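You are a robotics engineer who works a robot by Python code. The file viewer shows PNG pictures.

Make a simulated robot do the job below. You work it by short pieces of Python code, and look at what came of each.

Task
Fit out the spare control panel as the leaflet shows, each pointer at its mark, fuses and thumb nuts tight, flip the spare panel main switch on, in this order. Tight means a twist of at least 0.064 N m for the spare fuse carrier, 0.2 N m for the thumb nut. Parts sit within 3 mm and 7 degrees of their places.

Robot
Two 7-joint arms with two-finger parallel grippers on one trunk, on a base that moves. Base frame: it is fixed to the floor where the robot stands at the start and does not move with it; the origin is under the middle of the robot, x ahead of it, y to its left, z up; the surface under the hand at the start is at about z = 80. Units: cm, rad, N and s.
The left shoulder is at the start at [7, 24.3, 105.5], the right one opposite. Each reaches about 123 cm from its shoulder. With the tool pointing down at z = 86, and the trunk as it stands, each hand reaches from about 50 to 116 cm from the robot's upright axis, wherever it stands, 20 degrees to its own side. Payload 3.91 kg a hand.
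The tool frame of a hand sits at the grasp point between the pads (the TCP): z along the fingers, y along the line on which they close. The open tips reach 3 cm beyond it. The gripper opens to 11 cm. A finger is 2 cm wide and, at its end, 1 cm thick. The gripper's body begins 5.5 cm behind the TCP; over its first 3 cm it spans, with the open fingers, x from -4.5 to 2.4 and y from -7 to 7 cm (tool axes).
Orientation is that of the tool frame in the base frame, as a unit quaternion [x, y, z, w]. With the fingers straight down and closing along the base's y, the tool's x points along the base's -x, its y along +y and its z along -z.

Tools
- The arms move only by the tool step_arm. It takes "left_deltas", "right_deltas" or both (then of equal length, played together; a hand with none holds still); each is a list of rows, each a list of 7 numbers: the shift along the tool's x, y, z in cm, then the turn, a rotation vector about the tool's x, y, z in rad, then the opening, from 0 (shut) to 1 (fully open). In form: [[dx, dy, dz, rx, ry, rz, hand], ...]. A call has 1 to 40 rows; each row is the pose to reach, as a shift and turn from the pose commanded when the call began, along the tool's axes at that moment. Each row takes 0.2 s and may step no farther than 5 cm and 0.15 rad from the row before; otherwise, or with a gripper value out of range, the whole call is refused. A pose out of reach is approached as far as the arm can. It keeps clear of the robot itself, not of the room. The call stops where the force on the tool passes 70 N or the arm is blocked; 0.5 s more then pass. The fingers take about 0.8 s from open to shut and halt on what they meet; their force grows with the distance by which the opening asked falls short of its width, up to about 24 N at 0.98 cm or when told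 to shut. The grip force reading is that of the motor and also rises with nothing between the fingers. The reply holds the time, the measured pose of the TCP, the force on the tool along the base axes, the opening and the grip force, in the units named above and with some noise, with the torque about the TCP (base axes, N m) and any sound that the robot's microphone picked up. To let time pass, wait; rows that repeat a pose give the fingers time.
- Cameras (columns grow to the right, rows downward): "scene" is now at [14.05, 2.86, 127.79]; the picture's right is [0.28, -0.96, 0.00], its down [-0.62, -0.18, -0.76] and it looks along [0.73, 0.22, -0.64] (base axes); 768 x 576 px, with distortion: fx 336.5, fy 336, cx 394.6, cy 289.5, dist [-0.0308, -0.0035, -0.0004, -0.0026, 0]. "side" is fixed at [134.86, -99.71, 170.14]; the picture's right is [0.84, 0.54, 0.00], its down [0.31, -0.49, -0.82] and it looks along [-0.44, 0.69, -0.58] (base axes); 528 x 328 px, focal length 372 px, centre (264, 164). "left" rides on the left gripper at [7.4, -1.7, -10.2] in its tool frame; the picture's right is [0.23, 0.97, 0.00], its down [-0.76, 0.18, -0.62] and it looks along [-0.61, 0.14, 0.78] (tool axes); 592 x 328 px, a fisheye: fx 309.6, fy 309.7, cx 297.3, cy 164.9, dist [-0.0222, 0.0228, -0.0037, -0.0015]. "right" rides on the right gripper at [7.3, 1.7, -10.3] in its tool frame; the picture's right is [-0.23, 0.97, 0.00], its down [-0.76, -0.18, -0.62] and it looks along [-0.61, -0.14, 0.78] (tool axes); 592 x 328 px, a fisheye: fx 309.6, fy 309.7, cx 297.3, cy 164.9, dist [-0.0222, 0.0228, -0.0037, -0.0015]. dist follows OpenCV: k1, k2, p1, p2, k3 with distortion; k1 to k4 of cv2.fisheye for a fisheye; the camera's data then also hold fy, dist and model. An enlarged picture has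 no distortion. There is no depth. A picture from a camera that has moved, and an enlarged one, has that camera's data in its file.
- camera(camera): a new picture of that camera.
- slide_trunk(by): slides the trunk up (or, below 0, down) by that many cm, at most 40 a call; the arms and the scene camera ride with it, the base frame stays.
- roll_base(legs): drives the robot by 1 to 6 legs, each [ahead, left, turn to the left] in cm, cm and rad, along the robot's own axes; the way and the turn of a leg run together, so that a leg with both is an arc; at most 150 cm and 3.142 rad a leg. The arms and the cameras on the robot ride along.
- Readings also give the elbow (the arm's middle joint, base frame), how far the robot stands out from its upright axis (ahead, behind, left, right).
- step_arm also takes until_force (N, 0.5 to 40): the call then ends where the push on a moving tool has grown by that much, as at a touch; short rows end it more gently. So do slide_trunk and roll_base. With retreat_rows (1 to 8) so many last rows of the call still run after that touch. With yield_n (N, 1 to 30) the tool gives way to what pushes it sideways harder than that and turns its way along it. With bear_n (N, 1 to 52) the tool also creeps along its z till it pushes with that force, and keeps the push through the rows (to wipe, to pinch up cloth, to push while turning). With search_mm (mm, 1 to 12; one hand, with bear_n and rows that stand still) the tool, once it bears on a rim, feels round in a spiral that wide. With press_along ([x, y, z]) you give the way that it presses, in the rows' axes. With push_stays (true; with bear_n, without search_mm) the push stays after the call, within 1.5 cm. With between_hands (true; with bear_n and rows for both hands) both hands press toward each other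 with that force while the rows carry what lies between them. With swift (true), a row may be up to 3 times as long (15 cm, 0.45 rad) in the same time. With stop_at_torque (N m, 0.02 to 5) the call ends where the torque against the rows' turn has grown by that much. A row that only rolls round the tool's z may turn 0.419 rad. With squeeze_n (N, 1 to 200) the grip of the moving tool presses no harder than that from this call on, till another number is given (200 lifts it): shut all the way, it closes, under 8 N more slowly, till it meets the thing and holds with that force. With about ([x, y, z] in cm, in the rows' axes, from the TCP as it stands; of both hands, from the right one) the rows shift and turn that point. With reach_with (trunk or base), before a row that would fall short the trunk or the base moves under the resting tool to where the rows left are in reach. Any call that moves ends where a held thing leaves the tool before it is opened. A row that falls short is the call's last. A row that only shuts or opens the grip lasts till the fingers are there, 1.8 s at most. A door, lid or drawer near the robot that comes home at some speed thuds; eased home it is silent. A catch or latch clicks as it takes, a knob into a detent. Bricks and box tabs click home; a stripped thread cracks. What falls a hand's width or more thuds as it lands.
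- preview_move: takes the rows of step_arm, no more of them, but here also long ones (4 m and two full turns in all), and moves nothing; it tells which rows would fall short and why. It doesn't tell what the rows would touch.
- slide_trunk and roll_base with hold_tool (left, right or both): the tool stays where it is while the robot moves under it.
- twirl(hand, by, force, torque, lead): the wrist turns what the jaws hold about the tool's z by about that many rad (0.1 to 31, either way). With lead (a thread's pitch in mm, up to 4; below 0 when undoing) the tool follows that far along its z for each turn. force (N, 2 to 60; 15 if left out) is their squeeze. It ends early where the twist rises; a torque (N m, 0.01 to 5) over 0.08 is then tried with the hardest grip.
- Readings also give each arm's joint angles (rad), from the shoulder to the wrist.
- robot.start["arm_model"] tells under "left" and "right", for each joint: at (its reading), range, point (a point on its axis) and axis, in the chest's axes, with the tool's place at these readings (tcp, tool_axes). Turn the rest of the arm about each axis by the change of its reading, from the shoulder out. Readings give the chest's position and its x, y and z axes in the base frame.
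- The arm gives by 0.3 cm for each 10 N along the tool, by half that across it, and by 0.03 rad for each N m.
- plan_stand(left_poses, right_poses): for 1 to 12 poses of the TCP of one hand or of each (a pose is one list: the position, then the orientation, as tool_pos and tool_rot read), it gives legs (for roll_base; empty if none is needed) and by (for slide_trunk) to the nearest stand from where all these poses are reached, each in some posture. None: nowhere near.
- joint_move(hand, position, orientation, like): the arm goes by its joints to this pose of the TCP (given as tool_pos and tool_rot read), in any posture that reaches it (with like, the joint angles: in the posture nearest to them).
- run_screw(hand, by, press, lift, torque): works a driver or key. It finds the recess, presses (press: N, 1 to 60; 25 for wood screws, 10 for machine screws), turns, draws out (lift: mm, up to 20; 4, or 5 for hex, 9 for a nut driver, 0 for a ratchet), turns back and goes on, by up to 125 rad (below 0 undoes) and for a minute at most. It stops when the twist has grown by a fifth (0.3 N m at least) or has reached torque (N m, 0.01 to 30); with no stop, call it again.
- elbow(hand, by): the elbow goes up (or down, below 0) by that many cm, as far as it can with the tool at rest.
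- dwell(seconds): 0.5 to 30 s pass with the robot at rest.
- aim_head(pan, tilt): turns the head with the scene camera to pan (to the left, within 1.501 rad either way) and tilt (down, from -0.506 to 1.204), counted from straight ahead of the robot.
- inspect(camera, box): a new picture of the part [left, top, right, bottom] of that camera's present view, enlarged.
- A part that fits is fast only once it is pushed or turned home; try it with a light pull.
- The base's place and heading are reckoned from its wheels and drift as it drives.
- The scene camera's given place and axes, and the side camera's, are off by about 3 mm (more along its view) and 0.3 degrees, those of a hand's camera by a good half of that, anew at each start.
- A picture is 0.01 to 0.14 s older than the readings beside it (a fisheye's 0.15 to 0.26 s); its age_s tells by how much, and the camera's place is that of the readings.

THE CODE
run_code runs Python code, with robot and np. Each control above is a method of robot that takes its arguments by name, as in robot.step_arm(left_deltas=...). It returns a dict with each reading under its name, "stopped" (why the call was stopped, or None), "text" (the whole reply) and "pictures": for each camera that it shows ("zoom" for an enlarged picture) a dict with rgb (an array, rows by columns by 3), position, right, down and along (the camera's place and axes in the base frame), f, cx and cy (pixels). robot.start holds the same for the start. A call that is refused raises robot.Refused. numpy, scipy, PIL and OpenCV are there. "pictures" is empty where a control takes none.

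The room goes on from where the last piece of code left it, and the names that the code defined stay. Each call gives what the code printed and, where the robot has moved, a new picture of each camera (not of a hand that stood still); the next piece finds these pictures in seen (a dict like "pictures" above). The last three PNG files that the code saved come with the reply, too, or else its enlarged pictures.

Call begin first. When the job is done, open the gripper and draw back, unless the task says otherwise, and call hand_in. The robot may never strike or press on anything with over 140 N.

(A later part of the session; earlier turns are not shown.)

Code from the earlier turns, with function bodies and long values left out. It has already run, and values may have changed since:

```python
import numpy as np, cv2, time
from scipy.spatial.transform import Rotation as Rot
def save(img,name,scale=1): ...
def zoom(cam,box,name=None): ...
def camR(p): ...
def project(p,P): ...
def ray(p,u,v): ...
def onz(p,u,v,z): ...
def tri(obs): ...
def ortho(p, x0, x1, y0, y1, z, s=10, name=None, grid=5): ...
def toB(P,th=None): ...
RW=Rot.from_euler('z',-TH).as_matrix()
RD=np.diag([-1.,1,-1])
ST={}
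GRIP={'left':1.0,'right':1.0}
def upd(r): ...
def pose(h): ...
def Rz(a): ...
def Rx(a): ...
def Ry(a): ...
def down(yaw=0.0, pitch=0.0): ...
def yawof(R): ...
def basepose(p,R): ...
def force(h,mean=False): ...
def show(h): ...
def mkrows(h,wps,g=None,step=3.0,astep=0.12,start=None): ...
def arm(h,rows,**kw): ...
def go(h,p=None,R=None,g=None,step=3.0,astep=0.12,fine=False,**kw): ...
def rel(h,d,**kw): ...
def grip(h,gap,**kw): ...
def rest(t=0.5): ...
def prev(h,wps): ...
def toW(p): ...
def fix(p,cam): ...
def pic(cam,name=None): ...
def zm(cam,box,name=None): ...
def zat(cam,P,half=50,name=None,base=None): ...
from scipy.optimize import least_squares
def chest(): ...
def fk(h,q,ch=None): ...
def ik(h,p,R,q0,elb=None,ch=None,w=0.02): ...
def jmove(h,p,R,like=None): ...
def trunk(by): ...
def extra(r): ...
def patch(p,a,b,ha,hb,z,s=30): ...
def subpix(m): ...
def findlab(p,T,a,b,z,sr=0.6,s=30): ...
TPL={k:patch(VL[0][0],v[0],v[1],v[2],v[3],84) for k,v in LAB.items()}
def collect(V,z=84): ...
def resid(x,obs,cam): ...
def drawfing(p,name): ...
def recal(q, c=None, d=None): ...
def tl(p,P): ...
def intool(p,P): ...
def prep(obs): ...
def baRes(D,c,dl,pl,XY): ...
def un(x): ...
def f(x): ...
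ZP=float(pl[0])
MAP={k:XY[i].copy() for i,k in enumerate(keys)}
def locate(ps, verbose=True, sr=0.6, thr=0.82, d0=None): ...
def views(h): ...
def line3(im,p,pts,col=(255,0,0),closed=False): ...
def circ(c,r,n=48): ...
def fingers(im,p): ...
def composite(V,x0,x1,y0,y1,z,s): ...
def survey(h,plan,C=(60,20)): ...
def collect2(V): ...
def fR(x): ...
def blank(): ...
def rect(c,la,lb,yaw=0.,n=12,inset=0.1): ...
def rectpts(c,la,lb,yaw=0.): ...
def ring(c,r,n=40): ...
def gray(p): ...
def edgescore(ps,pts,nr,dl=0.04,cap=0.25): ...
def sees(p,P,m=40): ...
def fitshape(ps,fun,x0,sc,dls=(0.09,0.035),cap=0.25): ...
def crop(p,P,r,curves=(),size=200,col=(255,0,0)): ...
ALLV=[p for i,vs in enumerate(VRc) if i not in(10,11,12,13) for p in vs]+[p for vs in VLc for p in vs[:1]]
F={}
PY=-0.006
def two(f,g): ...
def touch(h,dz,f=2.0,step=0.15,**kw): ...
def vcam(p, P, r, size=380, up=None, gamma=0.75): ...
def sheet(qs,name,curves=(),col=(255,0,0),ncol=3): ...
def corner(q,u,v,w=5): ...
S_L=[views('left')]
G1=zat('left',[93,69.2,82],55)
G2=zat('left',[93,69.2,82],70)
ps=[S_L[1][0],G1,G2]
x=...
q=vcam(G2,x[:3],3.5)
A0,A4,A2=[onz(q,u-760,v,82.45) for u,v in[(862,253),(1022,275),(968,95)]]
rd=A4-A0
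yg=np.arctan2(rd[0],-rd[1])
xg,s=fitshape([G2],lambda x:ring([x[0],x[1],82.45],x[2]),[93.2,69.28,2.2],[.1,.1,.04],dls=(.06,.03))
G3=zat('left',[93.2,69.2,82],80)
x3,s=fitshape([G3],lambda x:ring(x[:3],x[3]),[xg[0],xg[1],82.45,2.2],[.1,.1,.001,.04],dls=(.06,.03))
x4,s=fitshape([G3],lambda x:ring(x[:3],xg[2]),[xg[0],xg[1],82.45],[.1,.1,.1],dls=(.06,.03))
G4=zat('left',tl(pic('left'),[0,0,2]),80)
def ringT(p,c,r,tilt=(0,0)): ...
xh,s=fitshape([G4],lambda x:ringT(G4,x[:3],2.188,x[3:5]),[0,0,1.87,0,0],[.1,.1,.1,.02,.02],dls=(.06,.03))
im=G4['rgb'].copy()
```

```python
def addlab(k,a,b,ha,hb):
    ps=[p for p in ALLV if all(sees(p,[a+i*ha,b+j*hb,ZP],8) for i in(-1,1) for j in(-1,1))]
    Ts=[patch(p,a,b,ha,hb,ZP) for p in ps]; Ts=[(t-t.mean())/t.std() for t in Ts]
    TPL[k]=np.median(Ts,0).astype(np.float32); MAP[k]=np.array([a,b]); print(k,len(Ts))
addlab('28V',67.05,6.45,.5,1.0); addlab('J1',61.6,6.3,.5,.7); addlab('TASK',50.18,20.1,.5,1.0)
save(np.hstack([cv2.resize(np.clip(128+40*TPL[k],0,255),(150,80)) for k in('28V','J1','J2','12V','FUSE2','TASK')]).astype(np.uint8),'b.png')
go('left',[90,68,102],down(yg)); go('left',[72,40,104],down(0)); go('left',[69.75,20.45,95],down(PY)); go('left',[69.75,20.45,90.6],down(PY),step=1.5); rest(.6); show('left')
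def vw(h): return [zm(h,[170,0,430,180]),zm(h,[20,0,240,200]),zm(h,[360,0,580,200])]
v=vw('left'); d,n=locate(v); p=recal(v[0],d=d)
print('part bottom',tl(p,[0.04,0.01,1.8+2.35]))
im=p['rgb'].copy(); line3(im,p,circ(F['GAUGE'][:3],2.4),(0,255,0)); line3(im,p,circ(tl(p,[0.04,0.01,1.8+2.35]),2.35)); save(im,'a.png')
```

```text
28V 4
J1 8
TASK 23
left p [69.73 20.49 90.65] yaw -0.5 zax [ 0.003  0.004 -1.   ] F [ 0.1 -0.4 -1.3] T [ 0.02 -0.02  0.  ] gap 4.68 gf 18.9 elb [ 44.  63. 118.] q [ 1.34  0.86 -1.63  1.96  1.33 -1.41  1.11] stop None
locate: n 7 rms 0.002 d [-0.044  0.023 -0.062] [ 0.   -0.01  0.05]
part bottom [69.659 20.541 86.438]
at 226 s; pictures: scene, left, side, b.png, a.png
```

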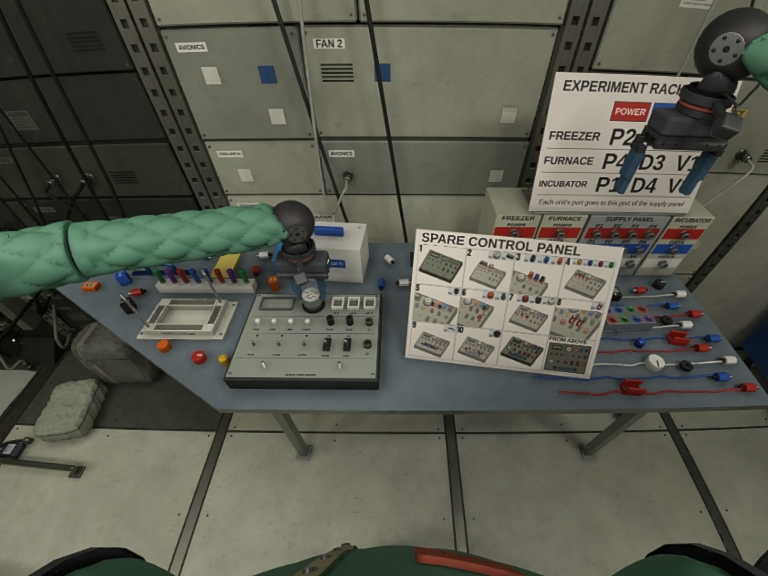

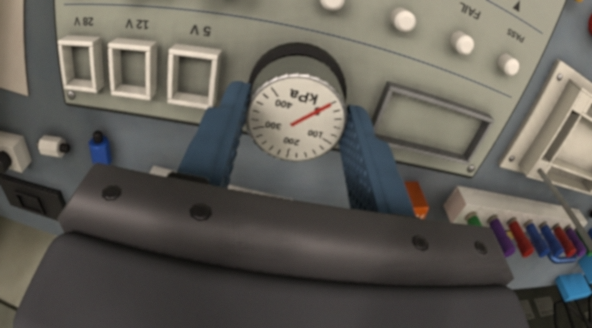

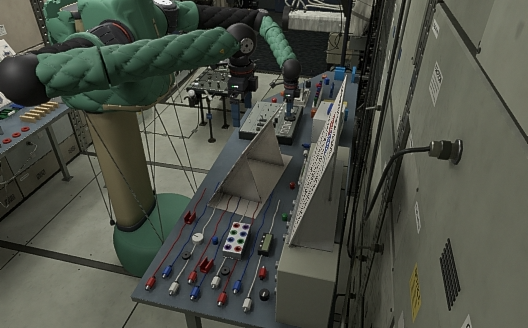

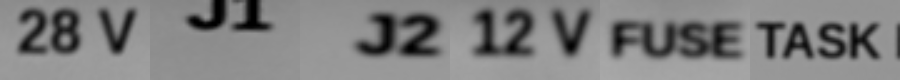

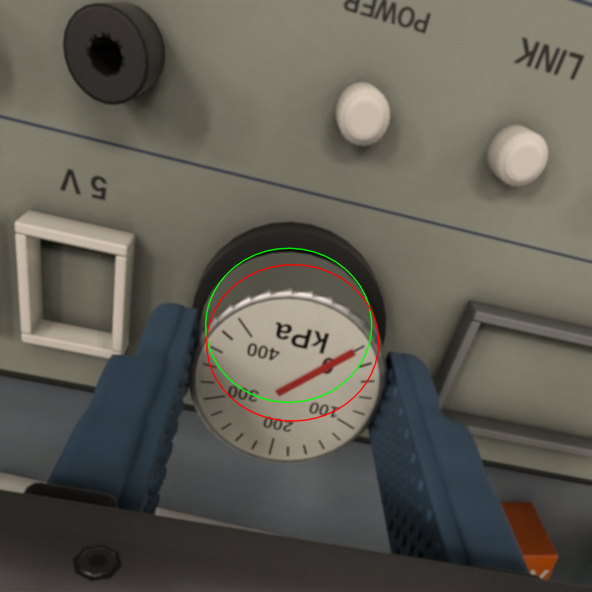

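```python
addlab('J1',61.85,6.3,.5,.7)
lib9 = r'''
def vw(h): return [zm(h,[170,0,430,180]),zm(h,[20,0,240,200]),zm(h,[360,0,580,200])]
DOFF={'left':np.zeros(6),'right':np.array([-.07,-.05,-.24,0,0,0])}
LASTV={}
def where(h,verbose=False):
    v=vw(h); d,n=locate(v,verbose,d0=DOFF[h]); LASTV[h]=[recal(p,d=d) for p in v]; t,R=LASTV[h][0]['tool']; return t,R,n
def nudge(h,dp,dR=None,n=2,g=None,**kw):
    p,R=pose(h); rv=np.zeros(3) if dR is None else R.T@np.array(dR,float); dp=R.T@np.array(dp,float); g=GRIP[h] if g is None else g
    m=max(1,int(np.ceil(max(np.linalg.norm(dp)/1.0,np.linalg.norm(rv)/.08))))
    rows=[[*map(float,dp*(i+1)/m),*map(float,rv*(i+1)/m),g] for i in range(m)]; r=arm(h,rows+rows[-1:]*(n-1),**kw); e=extra(r)
    if e: print('  note:',e)
    return r
def align(h,pt,target,Rt=None,tol=0.03,ztol=0.12,rtol=0.006,it=6,gain=0.9):
    for i in range(it+1):
        rest(0.5); t,R,n=where(h); rv=np.zeros(3) if Rt is None else Rot.from_matrix(Rt@R.T).as_rotvec()
        e=np.array(target,float)-(t+R@np.array(pt,float))
        print(' align n',n,'err',e.round(3),'rot',np.degrees(rv).round(2))
        if (np.hypot(*e[:2])<tol and abs(e[2])<ztol and np.abs(rv).max()<rtol) or i==it or n==0: break
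        if np.abs(rv).max()<rtol*.7: rv=0*rv
        dp=e-np.cross(rv,R@np.array(pt,float))
        nudge(h,dp*(gain if np.linalg.norm(dp)<.3 else 1),rv)
    return e
def report(h,pt,target=None):
    rest(0.6); t,R,n=where(h); P=t+R@np.array(pt,float)
    print(' part',P.round(3),'' if target is None else 'off %s'%(P-np.array(target)).round(3),'n',n,'F',force(h,True).round(1),'T',(RW@ST[h+'_wrist_torque']).round(2),'gap',ST[h+'_finger_gap']); return P
'''
open('lib9.py','w').write(lib9); exec(lib9)
pt=[0.04,0.01,4.15]; T=np.array([69.715,20.445,ZP])
align('left',pt,[T[0],T[1],85.55],down(PY))
touch('left',1.4,4.0,0.07); report('left',pt,T)
save(LASTV['left'][0]['rgb'],'a.png')
```

```text
J1 8
 align n 7 err [ 0.058 -0.091 -0.895] rot [-0.21  0.15  0.1 ]
 align n 7 err [ 0.224  0.179 -0.102] rot [-0.23  0.15  0.21]
 align n 7 err [-0.028 -0.231 -0.102] rot [-0.27  0.14  0.1 ]
 align n 7 err [0.025 0.078 0.117] rot [ 0.28  0.09 -0.1 ]
 align n 7 err [ 0.007  0.07  -0.12 ] rot [-0.2  -0.11  0.12]
 align n 7 err [ 0.013  0.049 -0.023] rot [-0.08 -0.09  0.11]
 align n 7 err [0.104 0.019 0.187] rot [-0.17 -0.1   0.16]
  note: heard: snap | stopped in row 13 (left hand): the force on the tool changed by as much as was asked; the commanded pose now lies on the row's line, as far along as the tool got
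 part [69.811 20.466 84.56 ] off [0.096 0.021 0.186] n 7 F [-1.4  2.2  2. ] T [-0.02  0.05  0.01] gap 4.68
at 237 s; pictures: scene, left, side, a.png
```

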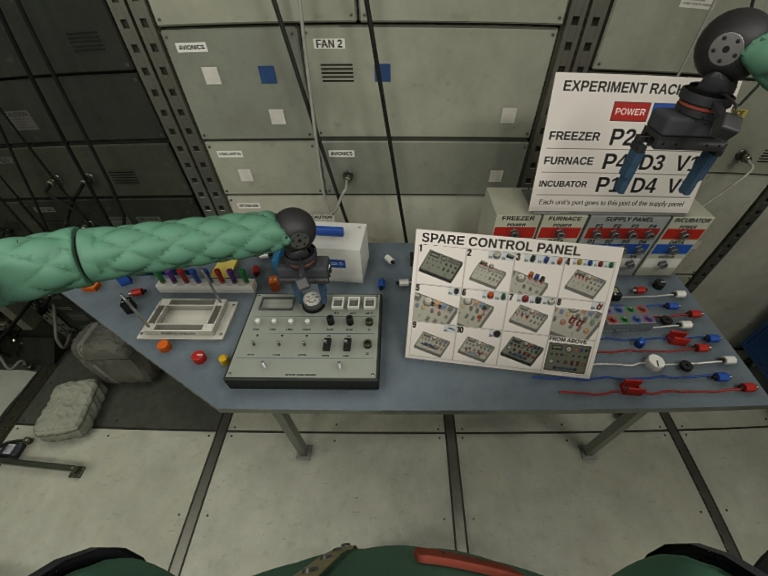

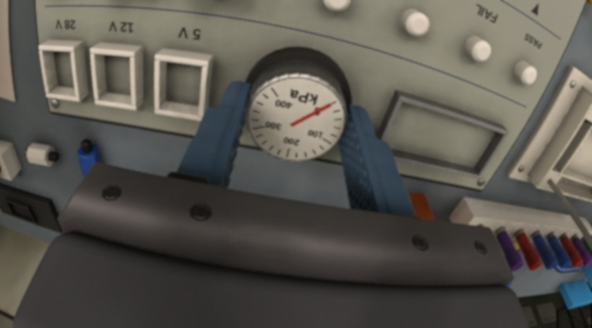

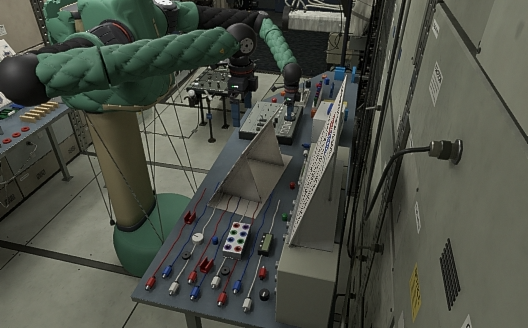

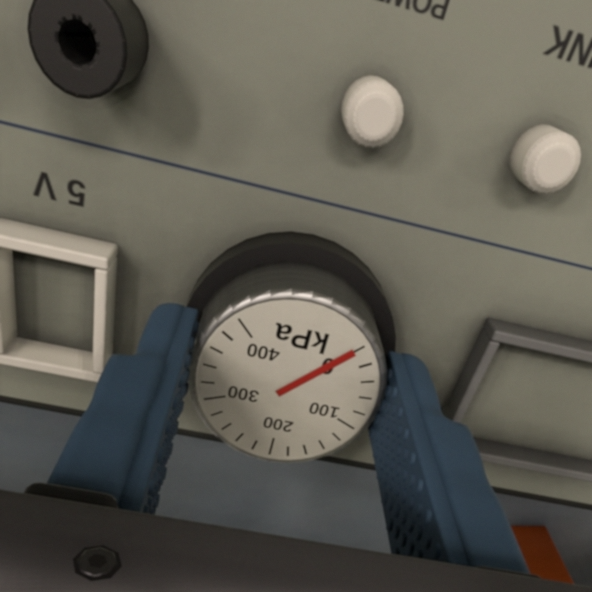

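```python
touch('left',0.9,12.0,0.06); report('left',pt,T)
def pulltest(h,dz=0.5,f=4.0):
    # unload, then pull lightly
    p0=pose(h)[0]; Fz=force(h,True)[2]; nudge(h,[0,0,max(0,Fz)*0.03]); rest(.6); print(' unloaded F',force(h,True).round(1),'z',pose(h)[0][2].round(2))
    touch(h,-dz,f,0.05); rest(.6); print(' pulled F',force(h,True).round(1),'z',pose(h)[0][2].round(2))
pulltest('left',0.4,3.0); report('left',pt,T)
save(LASTV['left'][0]['rgb'],'a.png',.6)
```

```text
note: stopped in row 11 (left hand): the force on the tool changed by as much as was asked; the commanded pose now lies on the row's line, as far along as the tool got
 part [69.803 20.475 84.565] off [0.088 0.03  0.191] n 7 F [ 0.4 -0.4 -1.2] T [0.01 0.04 0.02] gap 4.68
 unloaded F [-0.1 -0.3 -2.1] z 88.79
  note: stopped in row 3 (left hand): the force on the tool changed by as much as was asked; the commanded pose now lies on the row's line, as far along as the tool got
 pulled F [-0.2 -1.2 -1.5] z 88.79
 part [69.802 20.476 84.564] off [0.087 0.031 0.19 ] n 7 F [ 0.3 -0.7 -1.5] T [-0.03  0.01 -0.02] gap 4.68
at 243 s; pictures: scene, side, a.png
```

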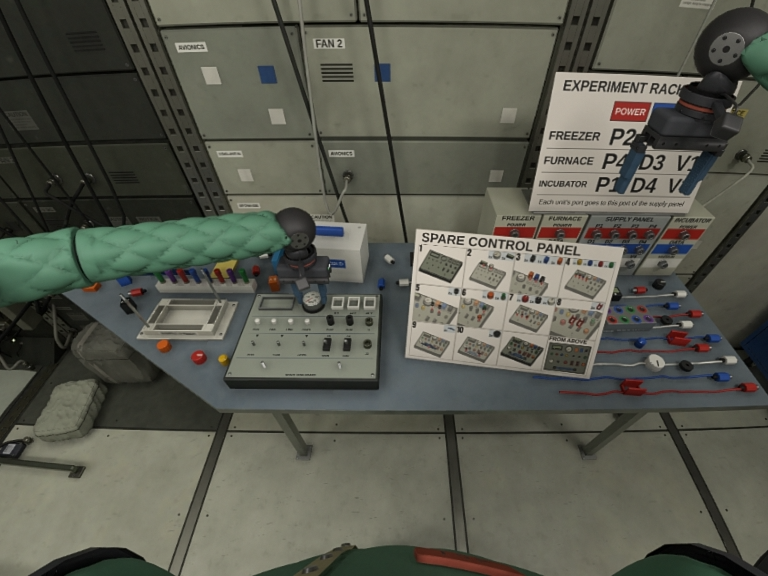

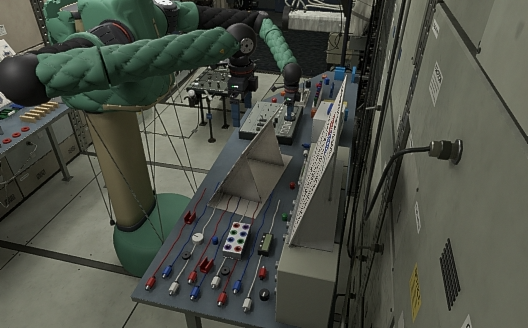

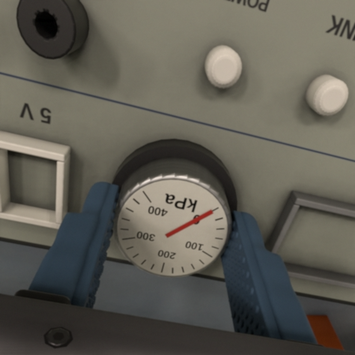

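```python
grip('left',5.6); rel('left',[0,0,4],step=1.0); go('left',[66,24,94],down(0,0.1),g=1.0); rest(.6)
where('left',True); V1=LASTV['left']; 
go('left',[70,34,95],down(np.radians(-80),0.1)); rest(.6); where('left',True); V2=LASTV['left']
ps=[V1[0],V2[0]]
x,s=fitshape(ps,lambda x:ring(x[:3],x[3]),[69.72,20.45,86.9,2.2],[.06,.06,.1,.03],dls=(.06,.03)); print('gauge top',x,s)
go('left',[70,22,97],down(np.radians(70),0.25)); rest(.6); where('left',True); V3=LASTV['left']
x0=F['DISP']; pp=[p for p in V1+V2+V3+ALLV if all(sees(p,c,5) for c in rectpts(x0[:3],3.7,8.3))]
x,s=max((fitshape(pp,lambda x:two(rect(x[:3],x[3],x[4],PY),rect(x[:3],x[3]-2*x[5],x[4]-2*x[5],PY)),np.array(x0)+[0,0,dz,0,0,0],[.06,.06,.1,.06,.06,.03],cap=.15) for dz in(-.1,0,.1)),key=lambda t:t[1]); print(len(pp),x,s); F['DISP']=x
sheet([vcam(p,x[:3],5.5) for p in pp[:3]],'a.png',[rectpts(x[:3],x[3],x[4],PY),rectpts(x[:3],x[3]-2*x[5],x[4]-2*x[5],PY)])
```

```text
locate: n 16 rms 0.001 d [0.158 0.083 0.06 ] [-0.03 -0.03 -0.03]
locate: n 7 rms 0.002 d [ 0.003 -0.029  0.098] [-0.07  0.01  0.12]
gauge top [69.74  20.44  86.957  2.233] 0.3896121084690094
locate: n 14 rms 0.002 d [-0.049  0.064  0.025] [-0.02  0.    0.07]
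Traceback (most recent call last):
  File "code37", line 9, in <module>
    x,s=max((fitshape(pp,lambda x:two(rect(x[:3],x[3],x[4],PY),rect(x[:3],x[3]-2*x[5],x[4]-2*x[5],PY)),np.array(x0)+[0,0,dz,0,0,0],[.06,.06,.1,.06,.06,.03],cap=.15) for dz in(-.1,0,.1)),key=lambda t:t[1]); print(len(pp),x,s); F['DISP']=x
        ~~~^^^^^^^^^^^^^^^^^^^^^^^^^^^^^^^^^^^^^^^^^^^^^^^^^^^^^^^^^^^^^^^^^^^^^^^^^^^^^^^^^^^^^^^^^^^^^^^^^^^^^^^^^^^^^^^^^^^^^^^^^^^^^^^^^^^^^^^^^^^^^^^^^^^^^^^^^^^^^^^^^^^^^^^^^^^^^^^^^^^^^^^^^^^^^^^^^
  File "code37", line 9, in <genexpr>
    x,s=max((fitshape(pp,lambda x:two(rect(x[:3],x[3],x[4],PY),rect(x[:3],x[3]-2*x[5],x[4]-2*x[5],PY)),np.array(x0)+[0,0,dz,0,0,0],[.06,.06,.1,.06,.06,.03],cap=.15) for dz in(-.1,0,.1)),key=lambda t:t[1]); print(len(pp),x,s); F['DISP']=x
             ~~~~~~~~^^^^^^^^^^^^^^^^^^^^^^^^^^^^^^^^^^^^^^^^^^^^^^^^^^^^^^^^^^^^^^^^^^^^^^^^^^^^^^^^^^^^^^^^^^^^^^^^^^^^^^^^^^^^^^^^^^^^^^^^^^^^^^^^^^^^^^^^^^^^^^^
ZeroDivisionError: division by zero
at 256 s; pictures: scene, left, side, 476_zoom.png, 477_zoom.png, 478_zoom.png
```

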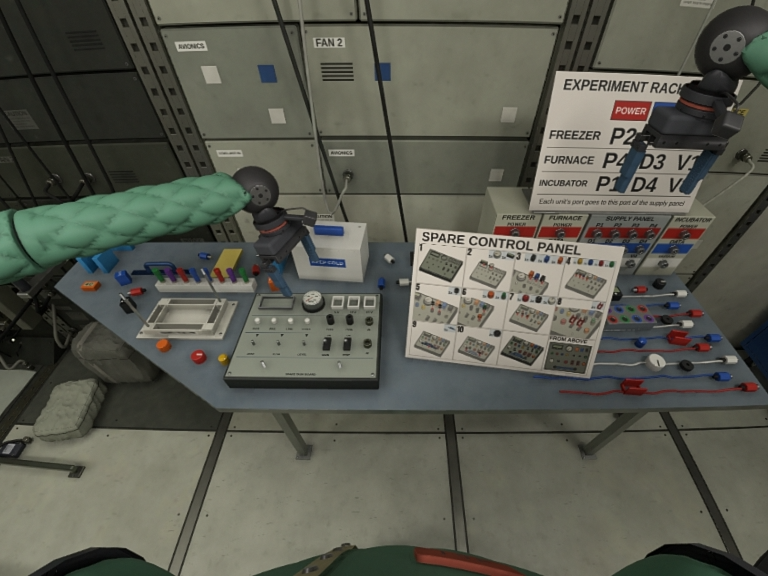

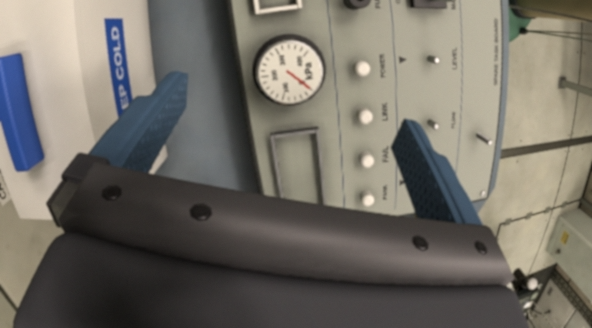

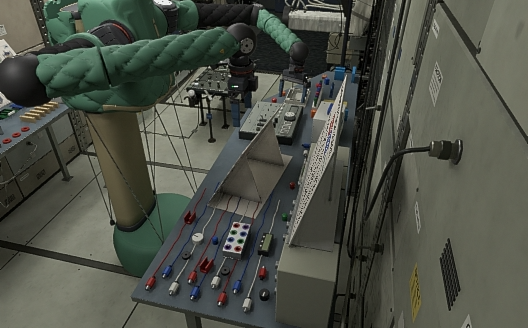

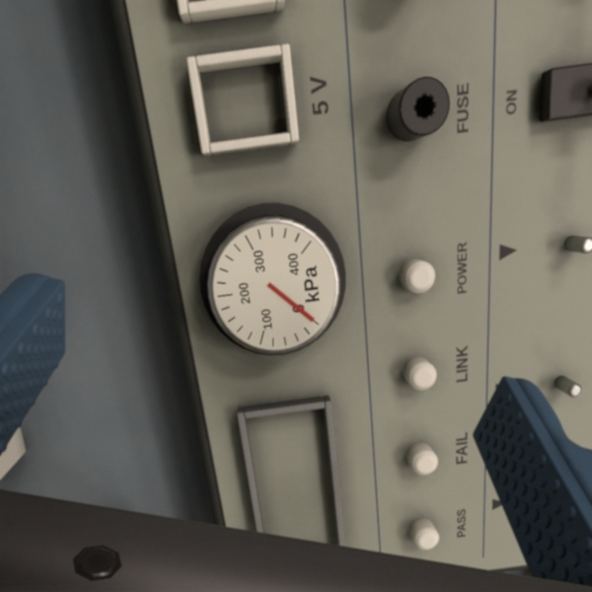

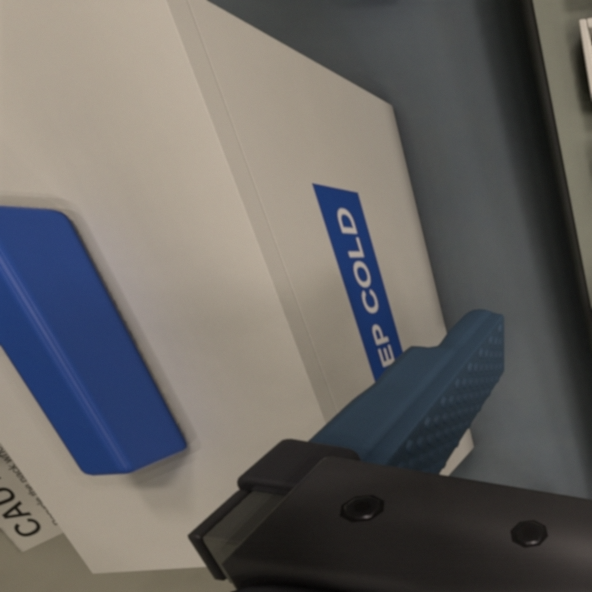

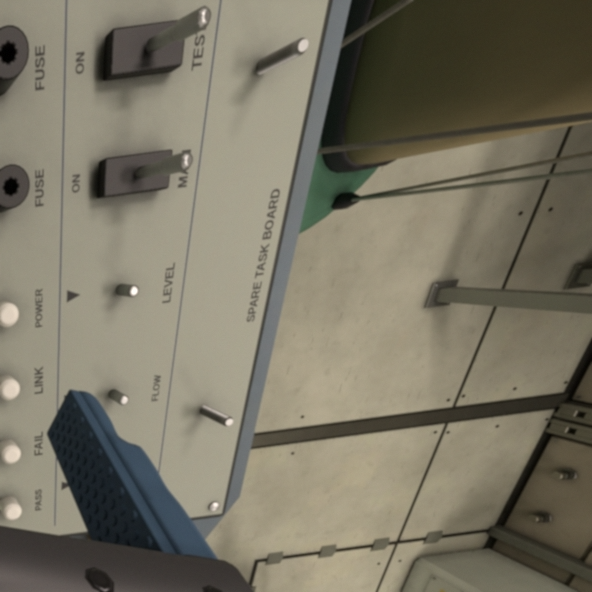

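```python
go('left',[70,28,96],down(np.radians(70),0.25)); rest(.6); where('left',True); V3=LASTV['left']
go('left',[67,30,95],down(0,0.1)); rest(.6); where('left',True); V1=LASTV['left']
x0=F['DISP']; pp=[V1[0],V3[0],V2[0]]
x,s=max((fitshape(pp,lambda x:two(rect(x[:3],x[3],x[4],PY),rect(x[:3],x[3]-2*x[5],x[4]-2*x[5],PY)),np.array(x0)+[0,0,dz,0,0,0],[.06,.06,.1,.06,.06,.03],cap=.15) for dz in(-.1,0,.1)),key=lambda t:t[1]); print(len(pp),x,s); F['DISP']=x
sheet([vcam(p,x[:3],5.5) for p in pp[:3]],'a.png',[rectpts(x[:3],x[3],x[4],PY),rectpts(x[:3],x[3]-2*x[5],x[4]-2*x[5],PY)])
go('left',[70,45,106],down(0)); go('left',[70,62,112],down(0))
go('right',[68,-58,115],down(0)); go('right',[71,-58.2,96],down(0),g=1.0); rest(.6); D1=zat('right',[76.3,-58.2,82],70); show('right')
```

```text
locate: n 12 rms 0.002 d [ 0.037 -0.015  0.003] [ 0.06 -0.01 -0.04]
locate: n 13 rms 0.001 d [-0.07   0.002  0.083] [0.   0.04 0.07]
3 [69.864 29.706 85.202  3.751  8.374  0.244] 0.7068060040473938
right p [ 71.02 -58.09  96.04] yaw -0.0 zax [-0.002  0.002 -1.   ] F [-0.2  0.7  0.2] T [-0.02  0.03  0.02] gap 10.98 gf 0.1 elb [ 26. -75. 130.] q [ 1.78  1.28 -2.07  1.74  1.58 -1.25  0.44] stop None
at 270 s; pictures: scene, right, left, side, a.png
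```

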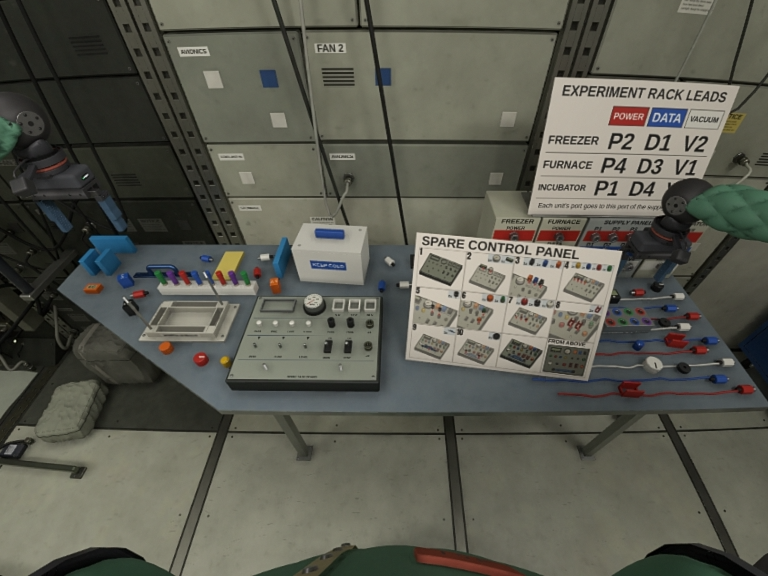

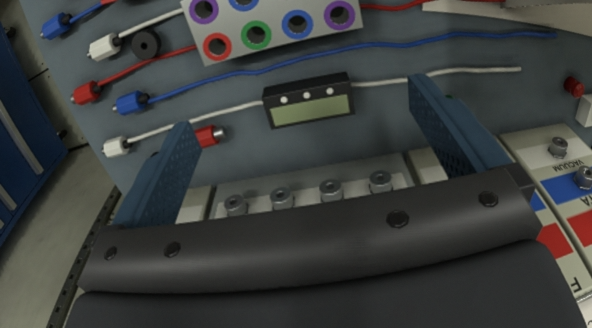

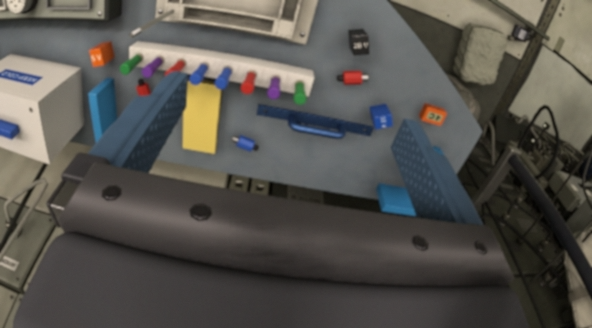

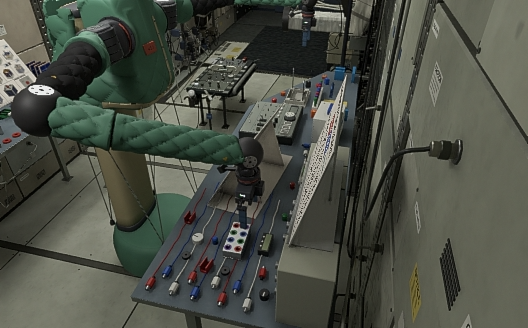

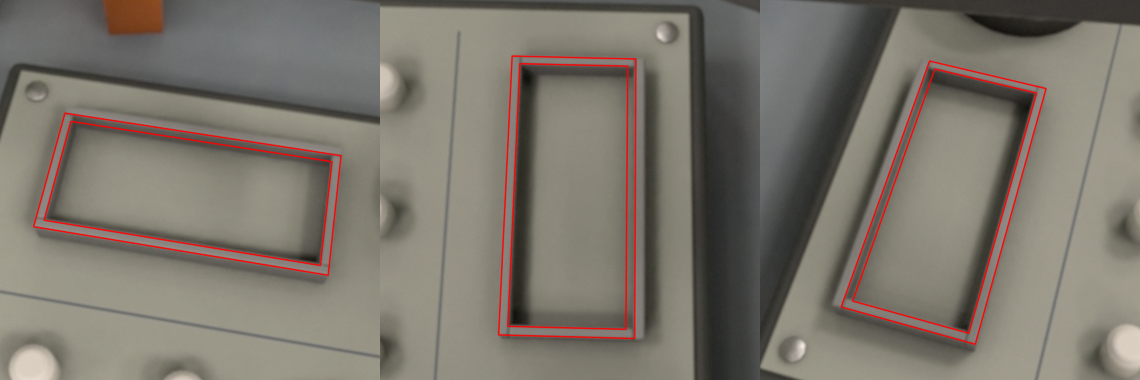

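```python
x,s=fitshape(pp,lambda x:two(rect(x[:3],x[3],x[4],PY),rect(x[:3],x[3]-2*x[5],x[4]-2*x[5],PY)),[69.99,29.7,85.2,4.05,8.4,.3],[.04,.04,.04,.04,.04,.02],dls=(.05,.03),cap=.15); print(x,s); F['DISP']=x
sheet([vcam(p,x[:3],5.5) for p in pp[:3]],'b.png',[rectpts(x[:3],x[3],x[4],PY),rectpts(x[:3],x[3]-2*x[5],x[4]-2*x[5],PY)])
go('right',[75.5,-58.2,88.5],down(0),g=9.8/11); rest(.6); D2=zat('right',[76.3,-58.2,82],100); show('right')
QD=[vcam(p,[76.3,-58.1,81.6],5.2,560,up=[1,0,0],gamma=.55) for p in (D1,D2)]
sheet(QD,'a.png')
```

```text
[69.993 29.706 85.185  4.012  8.398  0.273] 0.7424572110176086
right p [ 75.37 -58.43  88.57] yaw 0.1 zax [ 0.005 -0.007 -1.   ] F [-0.4 -0.7  0. ] T [ 0.03 -0.01  0.  ] gap 9.79 gf 0.1 elb [ 32. -73. 129.] q [ 1.68  1.16 -2.12  1.59  1.6  -1.12  0.41] stop None
at 272 s; pictures: scene, right, side, b.png, a.png
```

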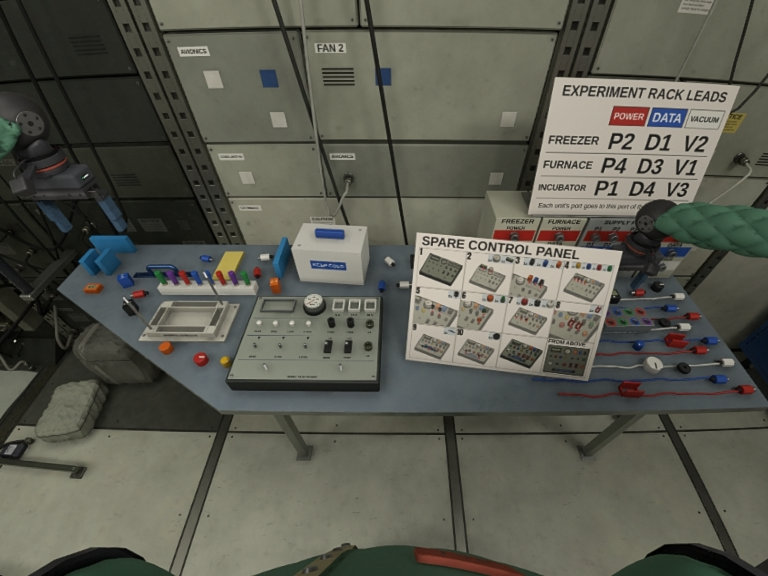

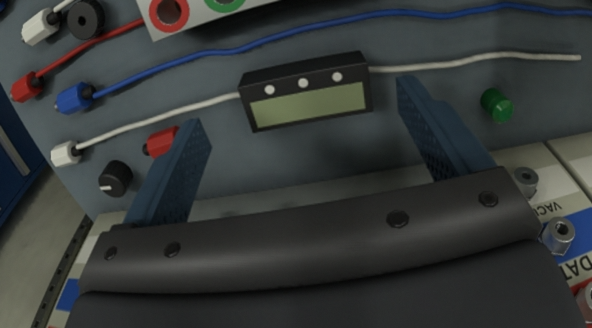

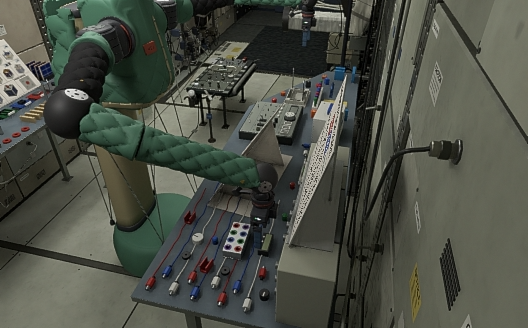

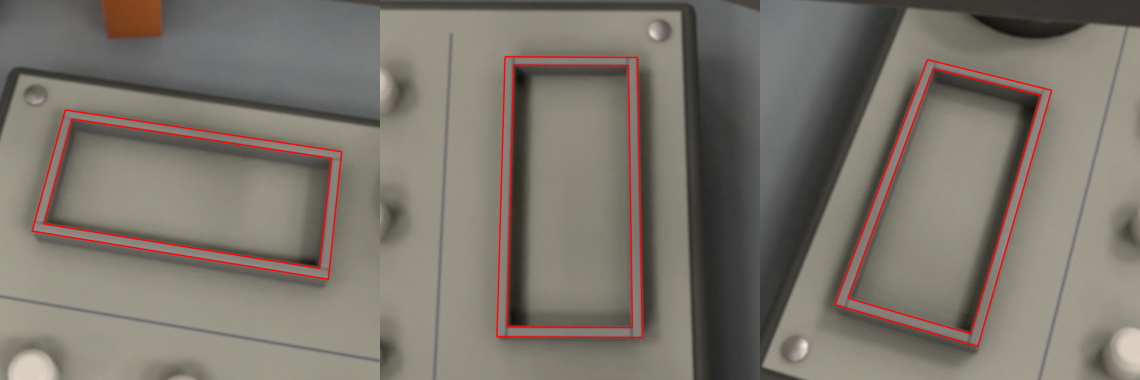

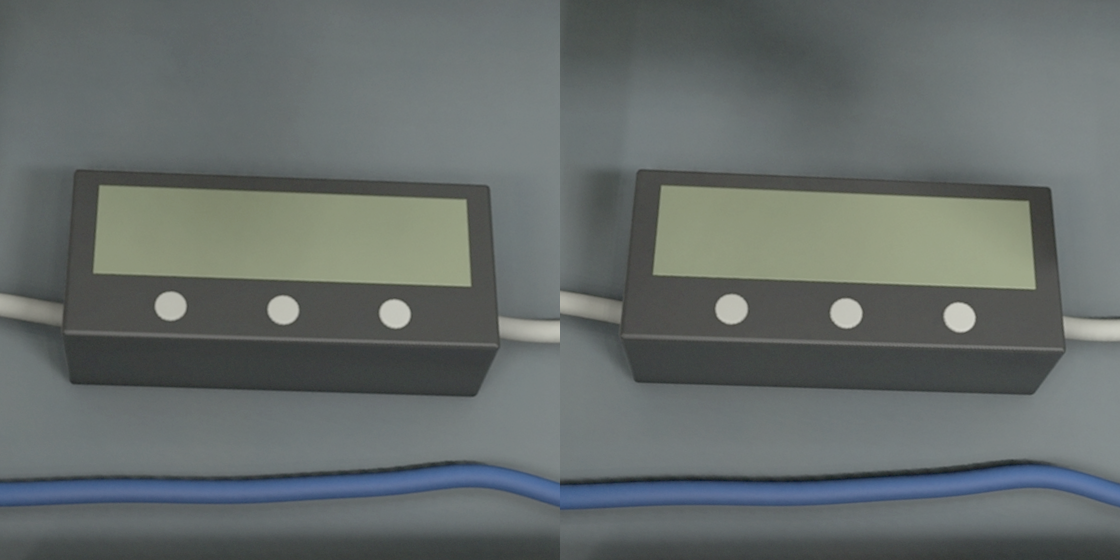

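```python
def fitpts(q,model,uv,x0,free):
    # x = centre(3), rotvec(3), further shape numbers
    x0=np.array(x0,float); free=list(free)
    def full(y): x=x0.copy(); x[free]=y; return x
    def res(y):
        x=full(y); return (project(q,x[:3]+np.array(model(x[6:]))@Rot.from_rotvec(x[3:6]).as_matrix().T)-np.array(uv,float)).ravel()
    s=least_squares(res,x0[free]); return full(s.x),float(np.sqrt((s.fun**2).mean()))
def boxm(s):
    W,L,H=s; return [[W/2,L/2,0],[W/2,-L/2,0],[-W/2,L/2,0],[-W/2,-L/2,0],[-W/2,L/2,-H],[-W/2,-L/2,-H]]
uv1=[(75,169),(490,185),(62,332),(500,346),(69,383),(477,397)]
uv2=[(637-560,169),(1051-560,187),(621-560,335),(1067-560,350),(633-560,382),(1034-560,394)]
for q,uv in zip(QD,(uv1,uv2)):
    x,e=fitpts(q,boxm,uv,[76.3,-58.1,82.5,0,0,0,3.4,7.7,2.2],[0,1,2,3,4,5,6,8]); print(x[:3],np.degrees(x[3:6]),x[6:],e)
    x,e=fitpts(q,boxm,uv,[76.3,-58.1,82.5,0,0,0,3.35,7.7,2.2],[0,1,2,3,4,5,8]); print(x[:3],np.degrees(x[3:6]),x[6:],e)
blank()
```

```text
[ 76.324 -58.098  82.535] [-0.076  0.891 -0.459] [3.311 7.7   2.272] 0.3613470303317195
[ 76.346 -58.099  82.498] [-0.063  1.621 -0.47 ] [3.35  7.7   2.207] 0.49333558028090135
[ 76.357 -58.171  82.449] [ 0.739  0.816 -0.083] [3.291 7.7   2.297] 0.2718511982193921
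[ 76.389 -58.171  82.399] [ 0.722  1.579 -0.109] [3.35  7.7   2.216] 0.709395628182297
at 272 s; pictures: none, as the robot has not moved
```

```python
go('right',[76.35,-58.15,86.3],down(-0.005),g=9.2/11,until_force=4); go('right',[76.35,-58.15,84.35],down(-0.005),step=0.7,until_force=4); rest(.5); show('right')
grip('right',0,squeeze_n=20); show('right')
rel('right',[0,0,2.5],step=0.5,until_force=5); rest(.6); show('right')
def hview(h,c=(0,0,2),half=95,r=4,size=600,gamma=.55):
    b=pic(h); P=tl(b,c); z=zat(h,P,half,base=b); return vcam(z,P,r,size,up=-b['tool'][1][:,0],gamma=gamma)
H=hview('right',half=115,r=5,size=700); save(H['rgb'],'a.png')
```

```text
right p [ 76.37 -57.89  84.29] yaw -0.4 zax [-0.002  0.002 -1.   ] F [ 0.1 -0.3 -0.6] T [0.   0.04 0.01] gap 9.17 gf 0.1 elb [ 34. -72. 127.] q [ 1.6   1.12 -2.1   1.52  1.61 -1.06  0.4 ] stop None
right p [ 76.27 -57.76  84.29] yaw -0.4 zax [-0.004  0.001 -1.   ] F [0.5 1.3 2. ] T [ 0.02 -0.04  0.02] gap 7.72 gf 18.4 elb [ 34. -71. 128.] q [ 1.64  1.11 -2.15  1.53  1.63 -1.05  0.4 ] stop None
right p [ 76.3  -57.95  86.75] yaw -0.4 zax [-0.004  0.001 -1.   ] F [-0.9  0.6 -0.3] T [-0.01  0.03  0.01] gap 7.72 gf 18.5 elb [ 33. -72. 129.] q [ 1.67  1.13 -2.13  1.55  1.63 -1.1   0.4 ] stop None
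at 278 s; pictures: scene, right, side, a.png
```

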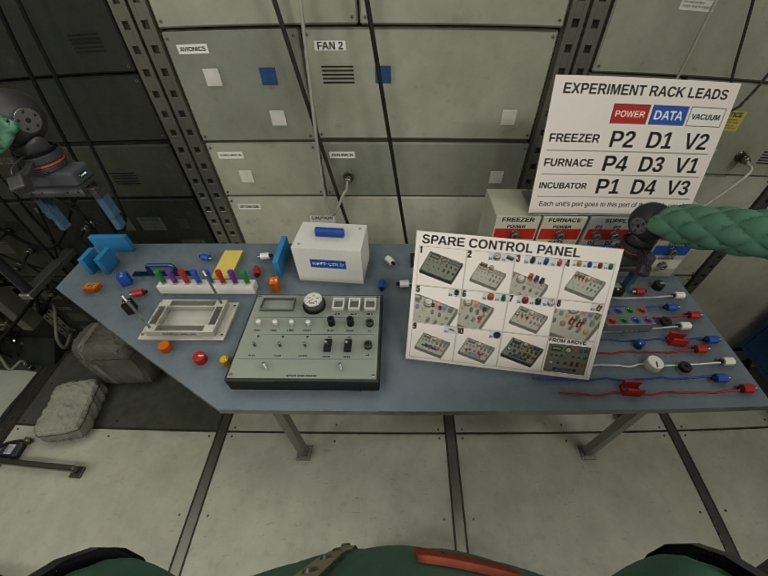

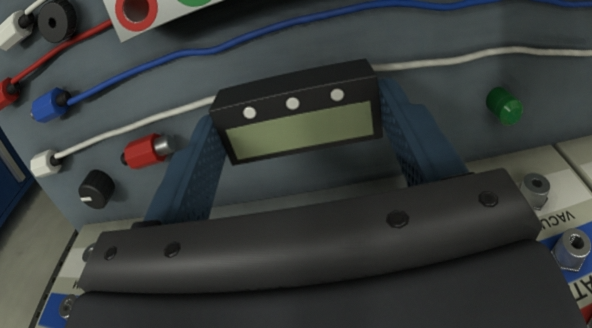

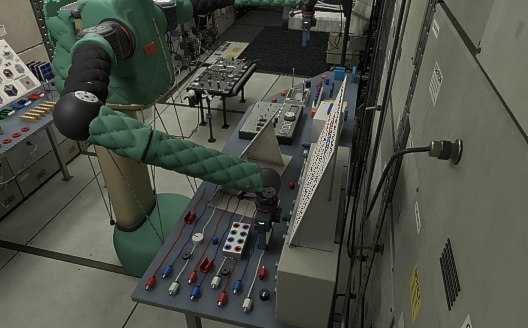

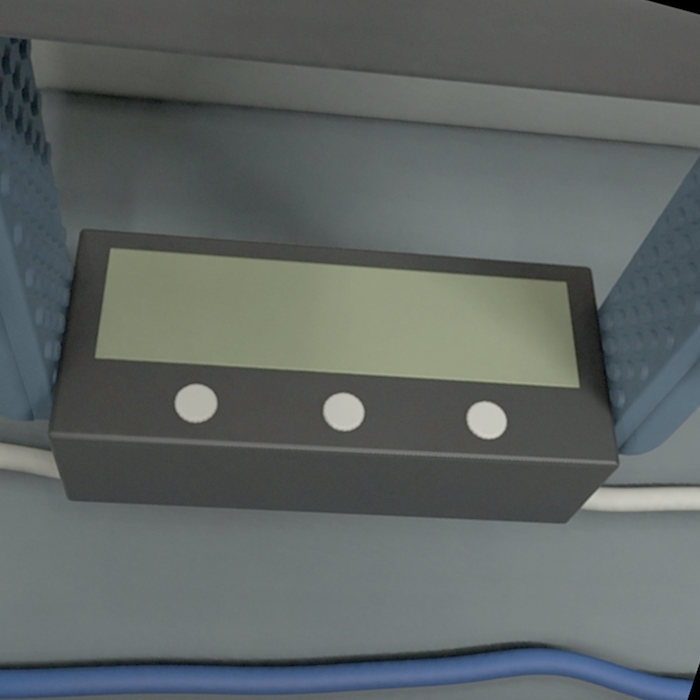

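```python
def inhand(q,x):
    t,R=q['tool']; return intool(q,x[:3]), R.T@Rot.from_rotvec(x[3:6]).as_matrix()
uv=[(80,229),(592,266),(49,435),(620,463),(68,500),(568,523)]
x,e=fitpts(H,boxm,uv,[*tl(H,[0,0,1.8]),0,0,0,3.32,7.74,2.27],[0,1,2,3,4,5,6,8]); c,Rh=inhand(H,x); print(c,np.degrees(Rot.from_matrix(RD@Rh).as_rotvec()),x[6:],e)
HP=c+Rh@[0,0,-x[8]]; HR=Rh; print('bottom in tool',HP)
go('right',[72,-58,100],down(0)); go('right',[64,-56,120],down(0)); go('right',[62,-10,120],down(0)); go('right',[66,28,108],down(0)); show('right')
go('right',[70,29.7,92],down(PY)); show('right')
T=np.array([69.993,29.706,ZP]); Rt=Rz(PY)@HR.T
align('right',HP,[T[0],T[1],85.6],Rt,tol=.08,ztol=.2,it=4)
p=LASTV['right'][0]; im=p['rgb'].copy(); line3(im,p,rectpts([T[0],T[1],85.19],3.45,7.83,PY),(0,255,0)); line3(im,p,rectpts(tl(p,HP),3.33,7.74,PY)); save(im,'a.png')
```

```text
[-0.063  0.102  1.924] [-0.162  0.183  0.165] [3.307 7.74  2.344] 0.6371987890804752
bottom in tool [-0.055  0.095  4.268]
right p [ 66.31  27.82 108.08] yaw -0.0 zax [ 0.003  0.004 -1.   ] F [-0.5 -0.3 -0.4] T [-0.01  0.01  0.07] gap 7.72 gf 17.8 elb [ 60. -21. 140.] q [ 1.82  0.   -1.85  1.6   1.81 -1.28  1.53] stop None
right p [69.85 29.74 91.93] yaw -0.5 zax [-0.002  0.002 -1.   ] F [ 0.3 -0.6  0.4] T [ 0.01 -0.01  0.03] gap 7.72 gf 17.6 elb [ 61. -17. 130.] q [ 1.62 -0.08 -1.97  1.42  1.68 -1.17  1.48] stop None
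 align n 11 err [ 0.33   0.033 -1.824] rot [-0.01 -0.5   0.03]
 align n 9 err [-0.175 -0.006 -0.236] rot [ 0.11  0.01 -0.02]
 align n 9 err [-0.02   0.023  0.031] rot [ 0.14 -0.11  0.03]
at 295 s; pictures: scene, right, side, a.png
```

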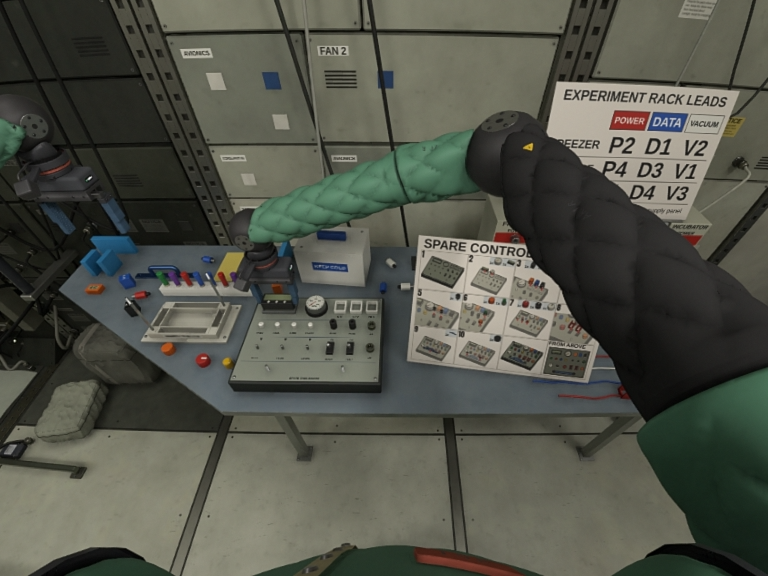

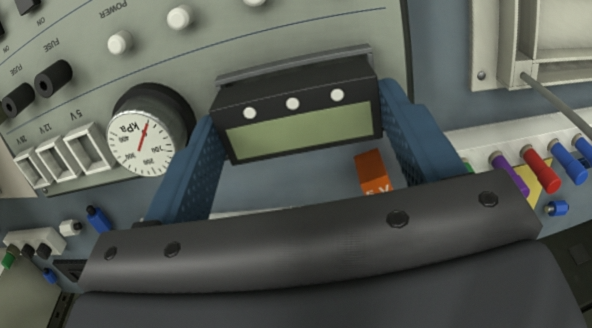

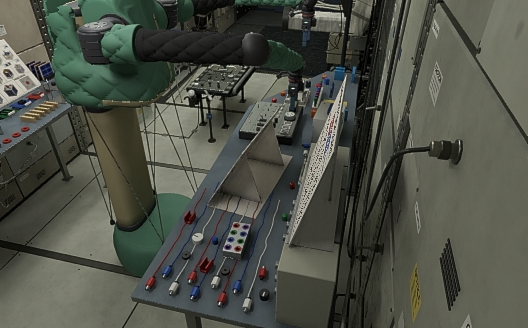

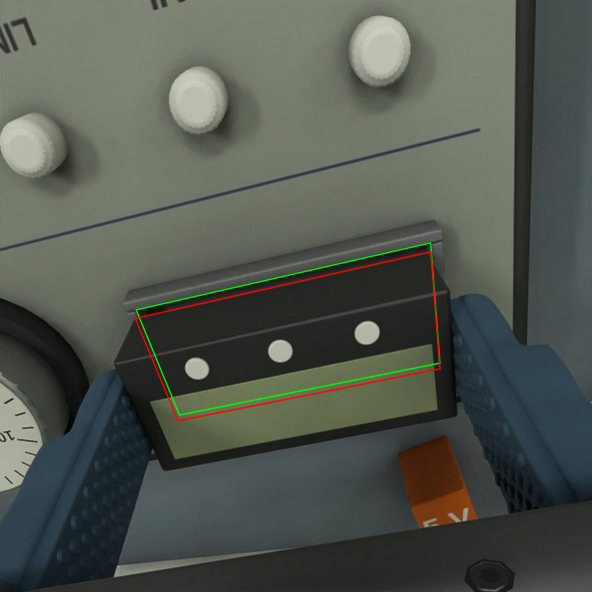

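```python
touch('right',1.5,5.0,0.07); report('right',HP,T)
save(LASTV['right'][0]['rgb'],'a.png',.6)
```

```text
note: stopped in row 7 (right hand): the force on the tool changed by as much as was asked; the commanded pose now lies on the row's line, as far along as the tool got
 part [69.875 29.972 85.201] off [-0.118  0.266  0.827] n 9 F [-0.6 -0.4 -0.6] T [0.   0.04 0.02] gap 7.72
at 297 s; pictures: scene, right, side, a.png
```

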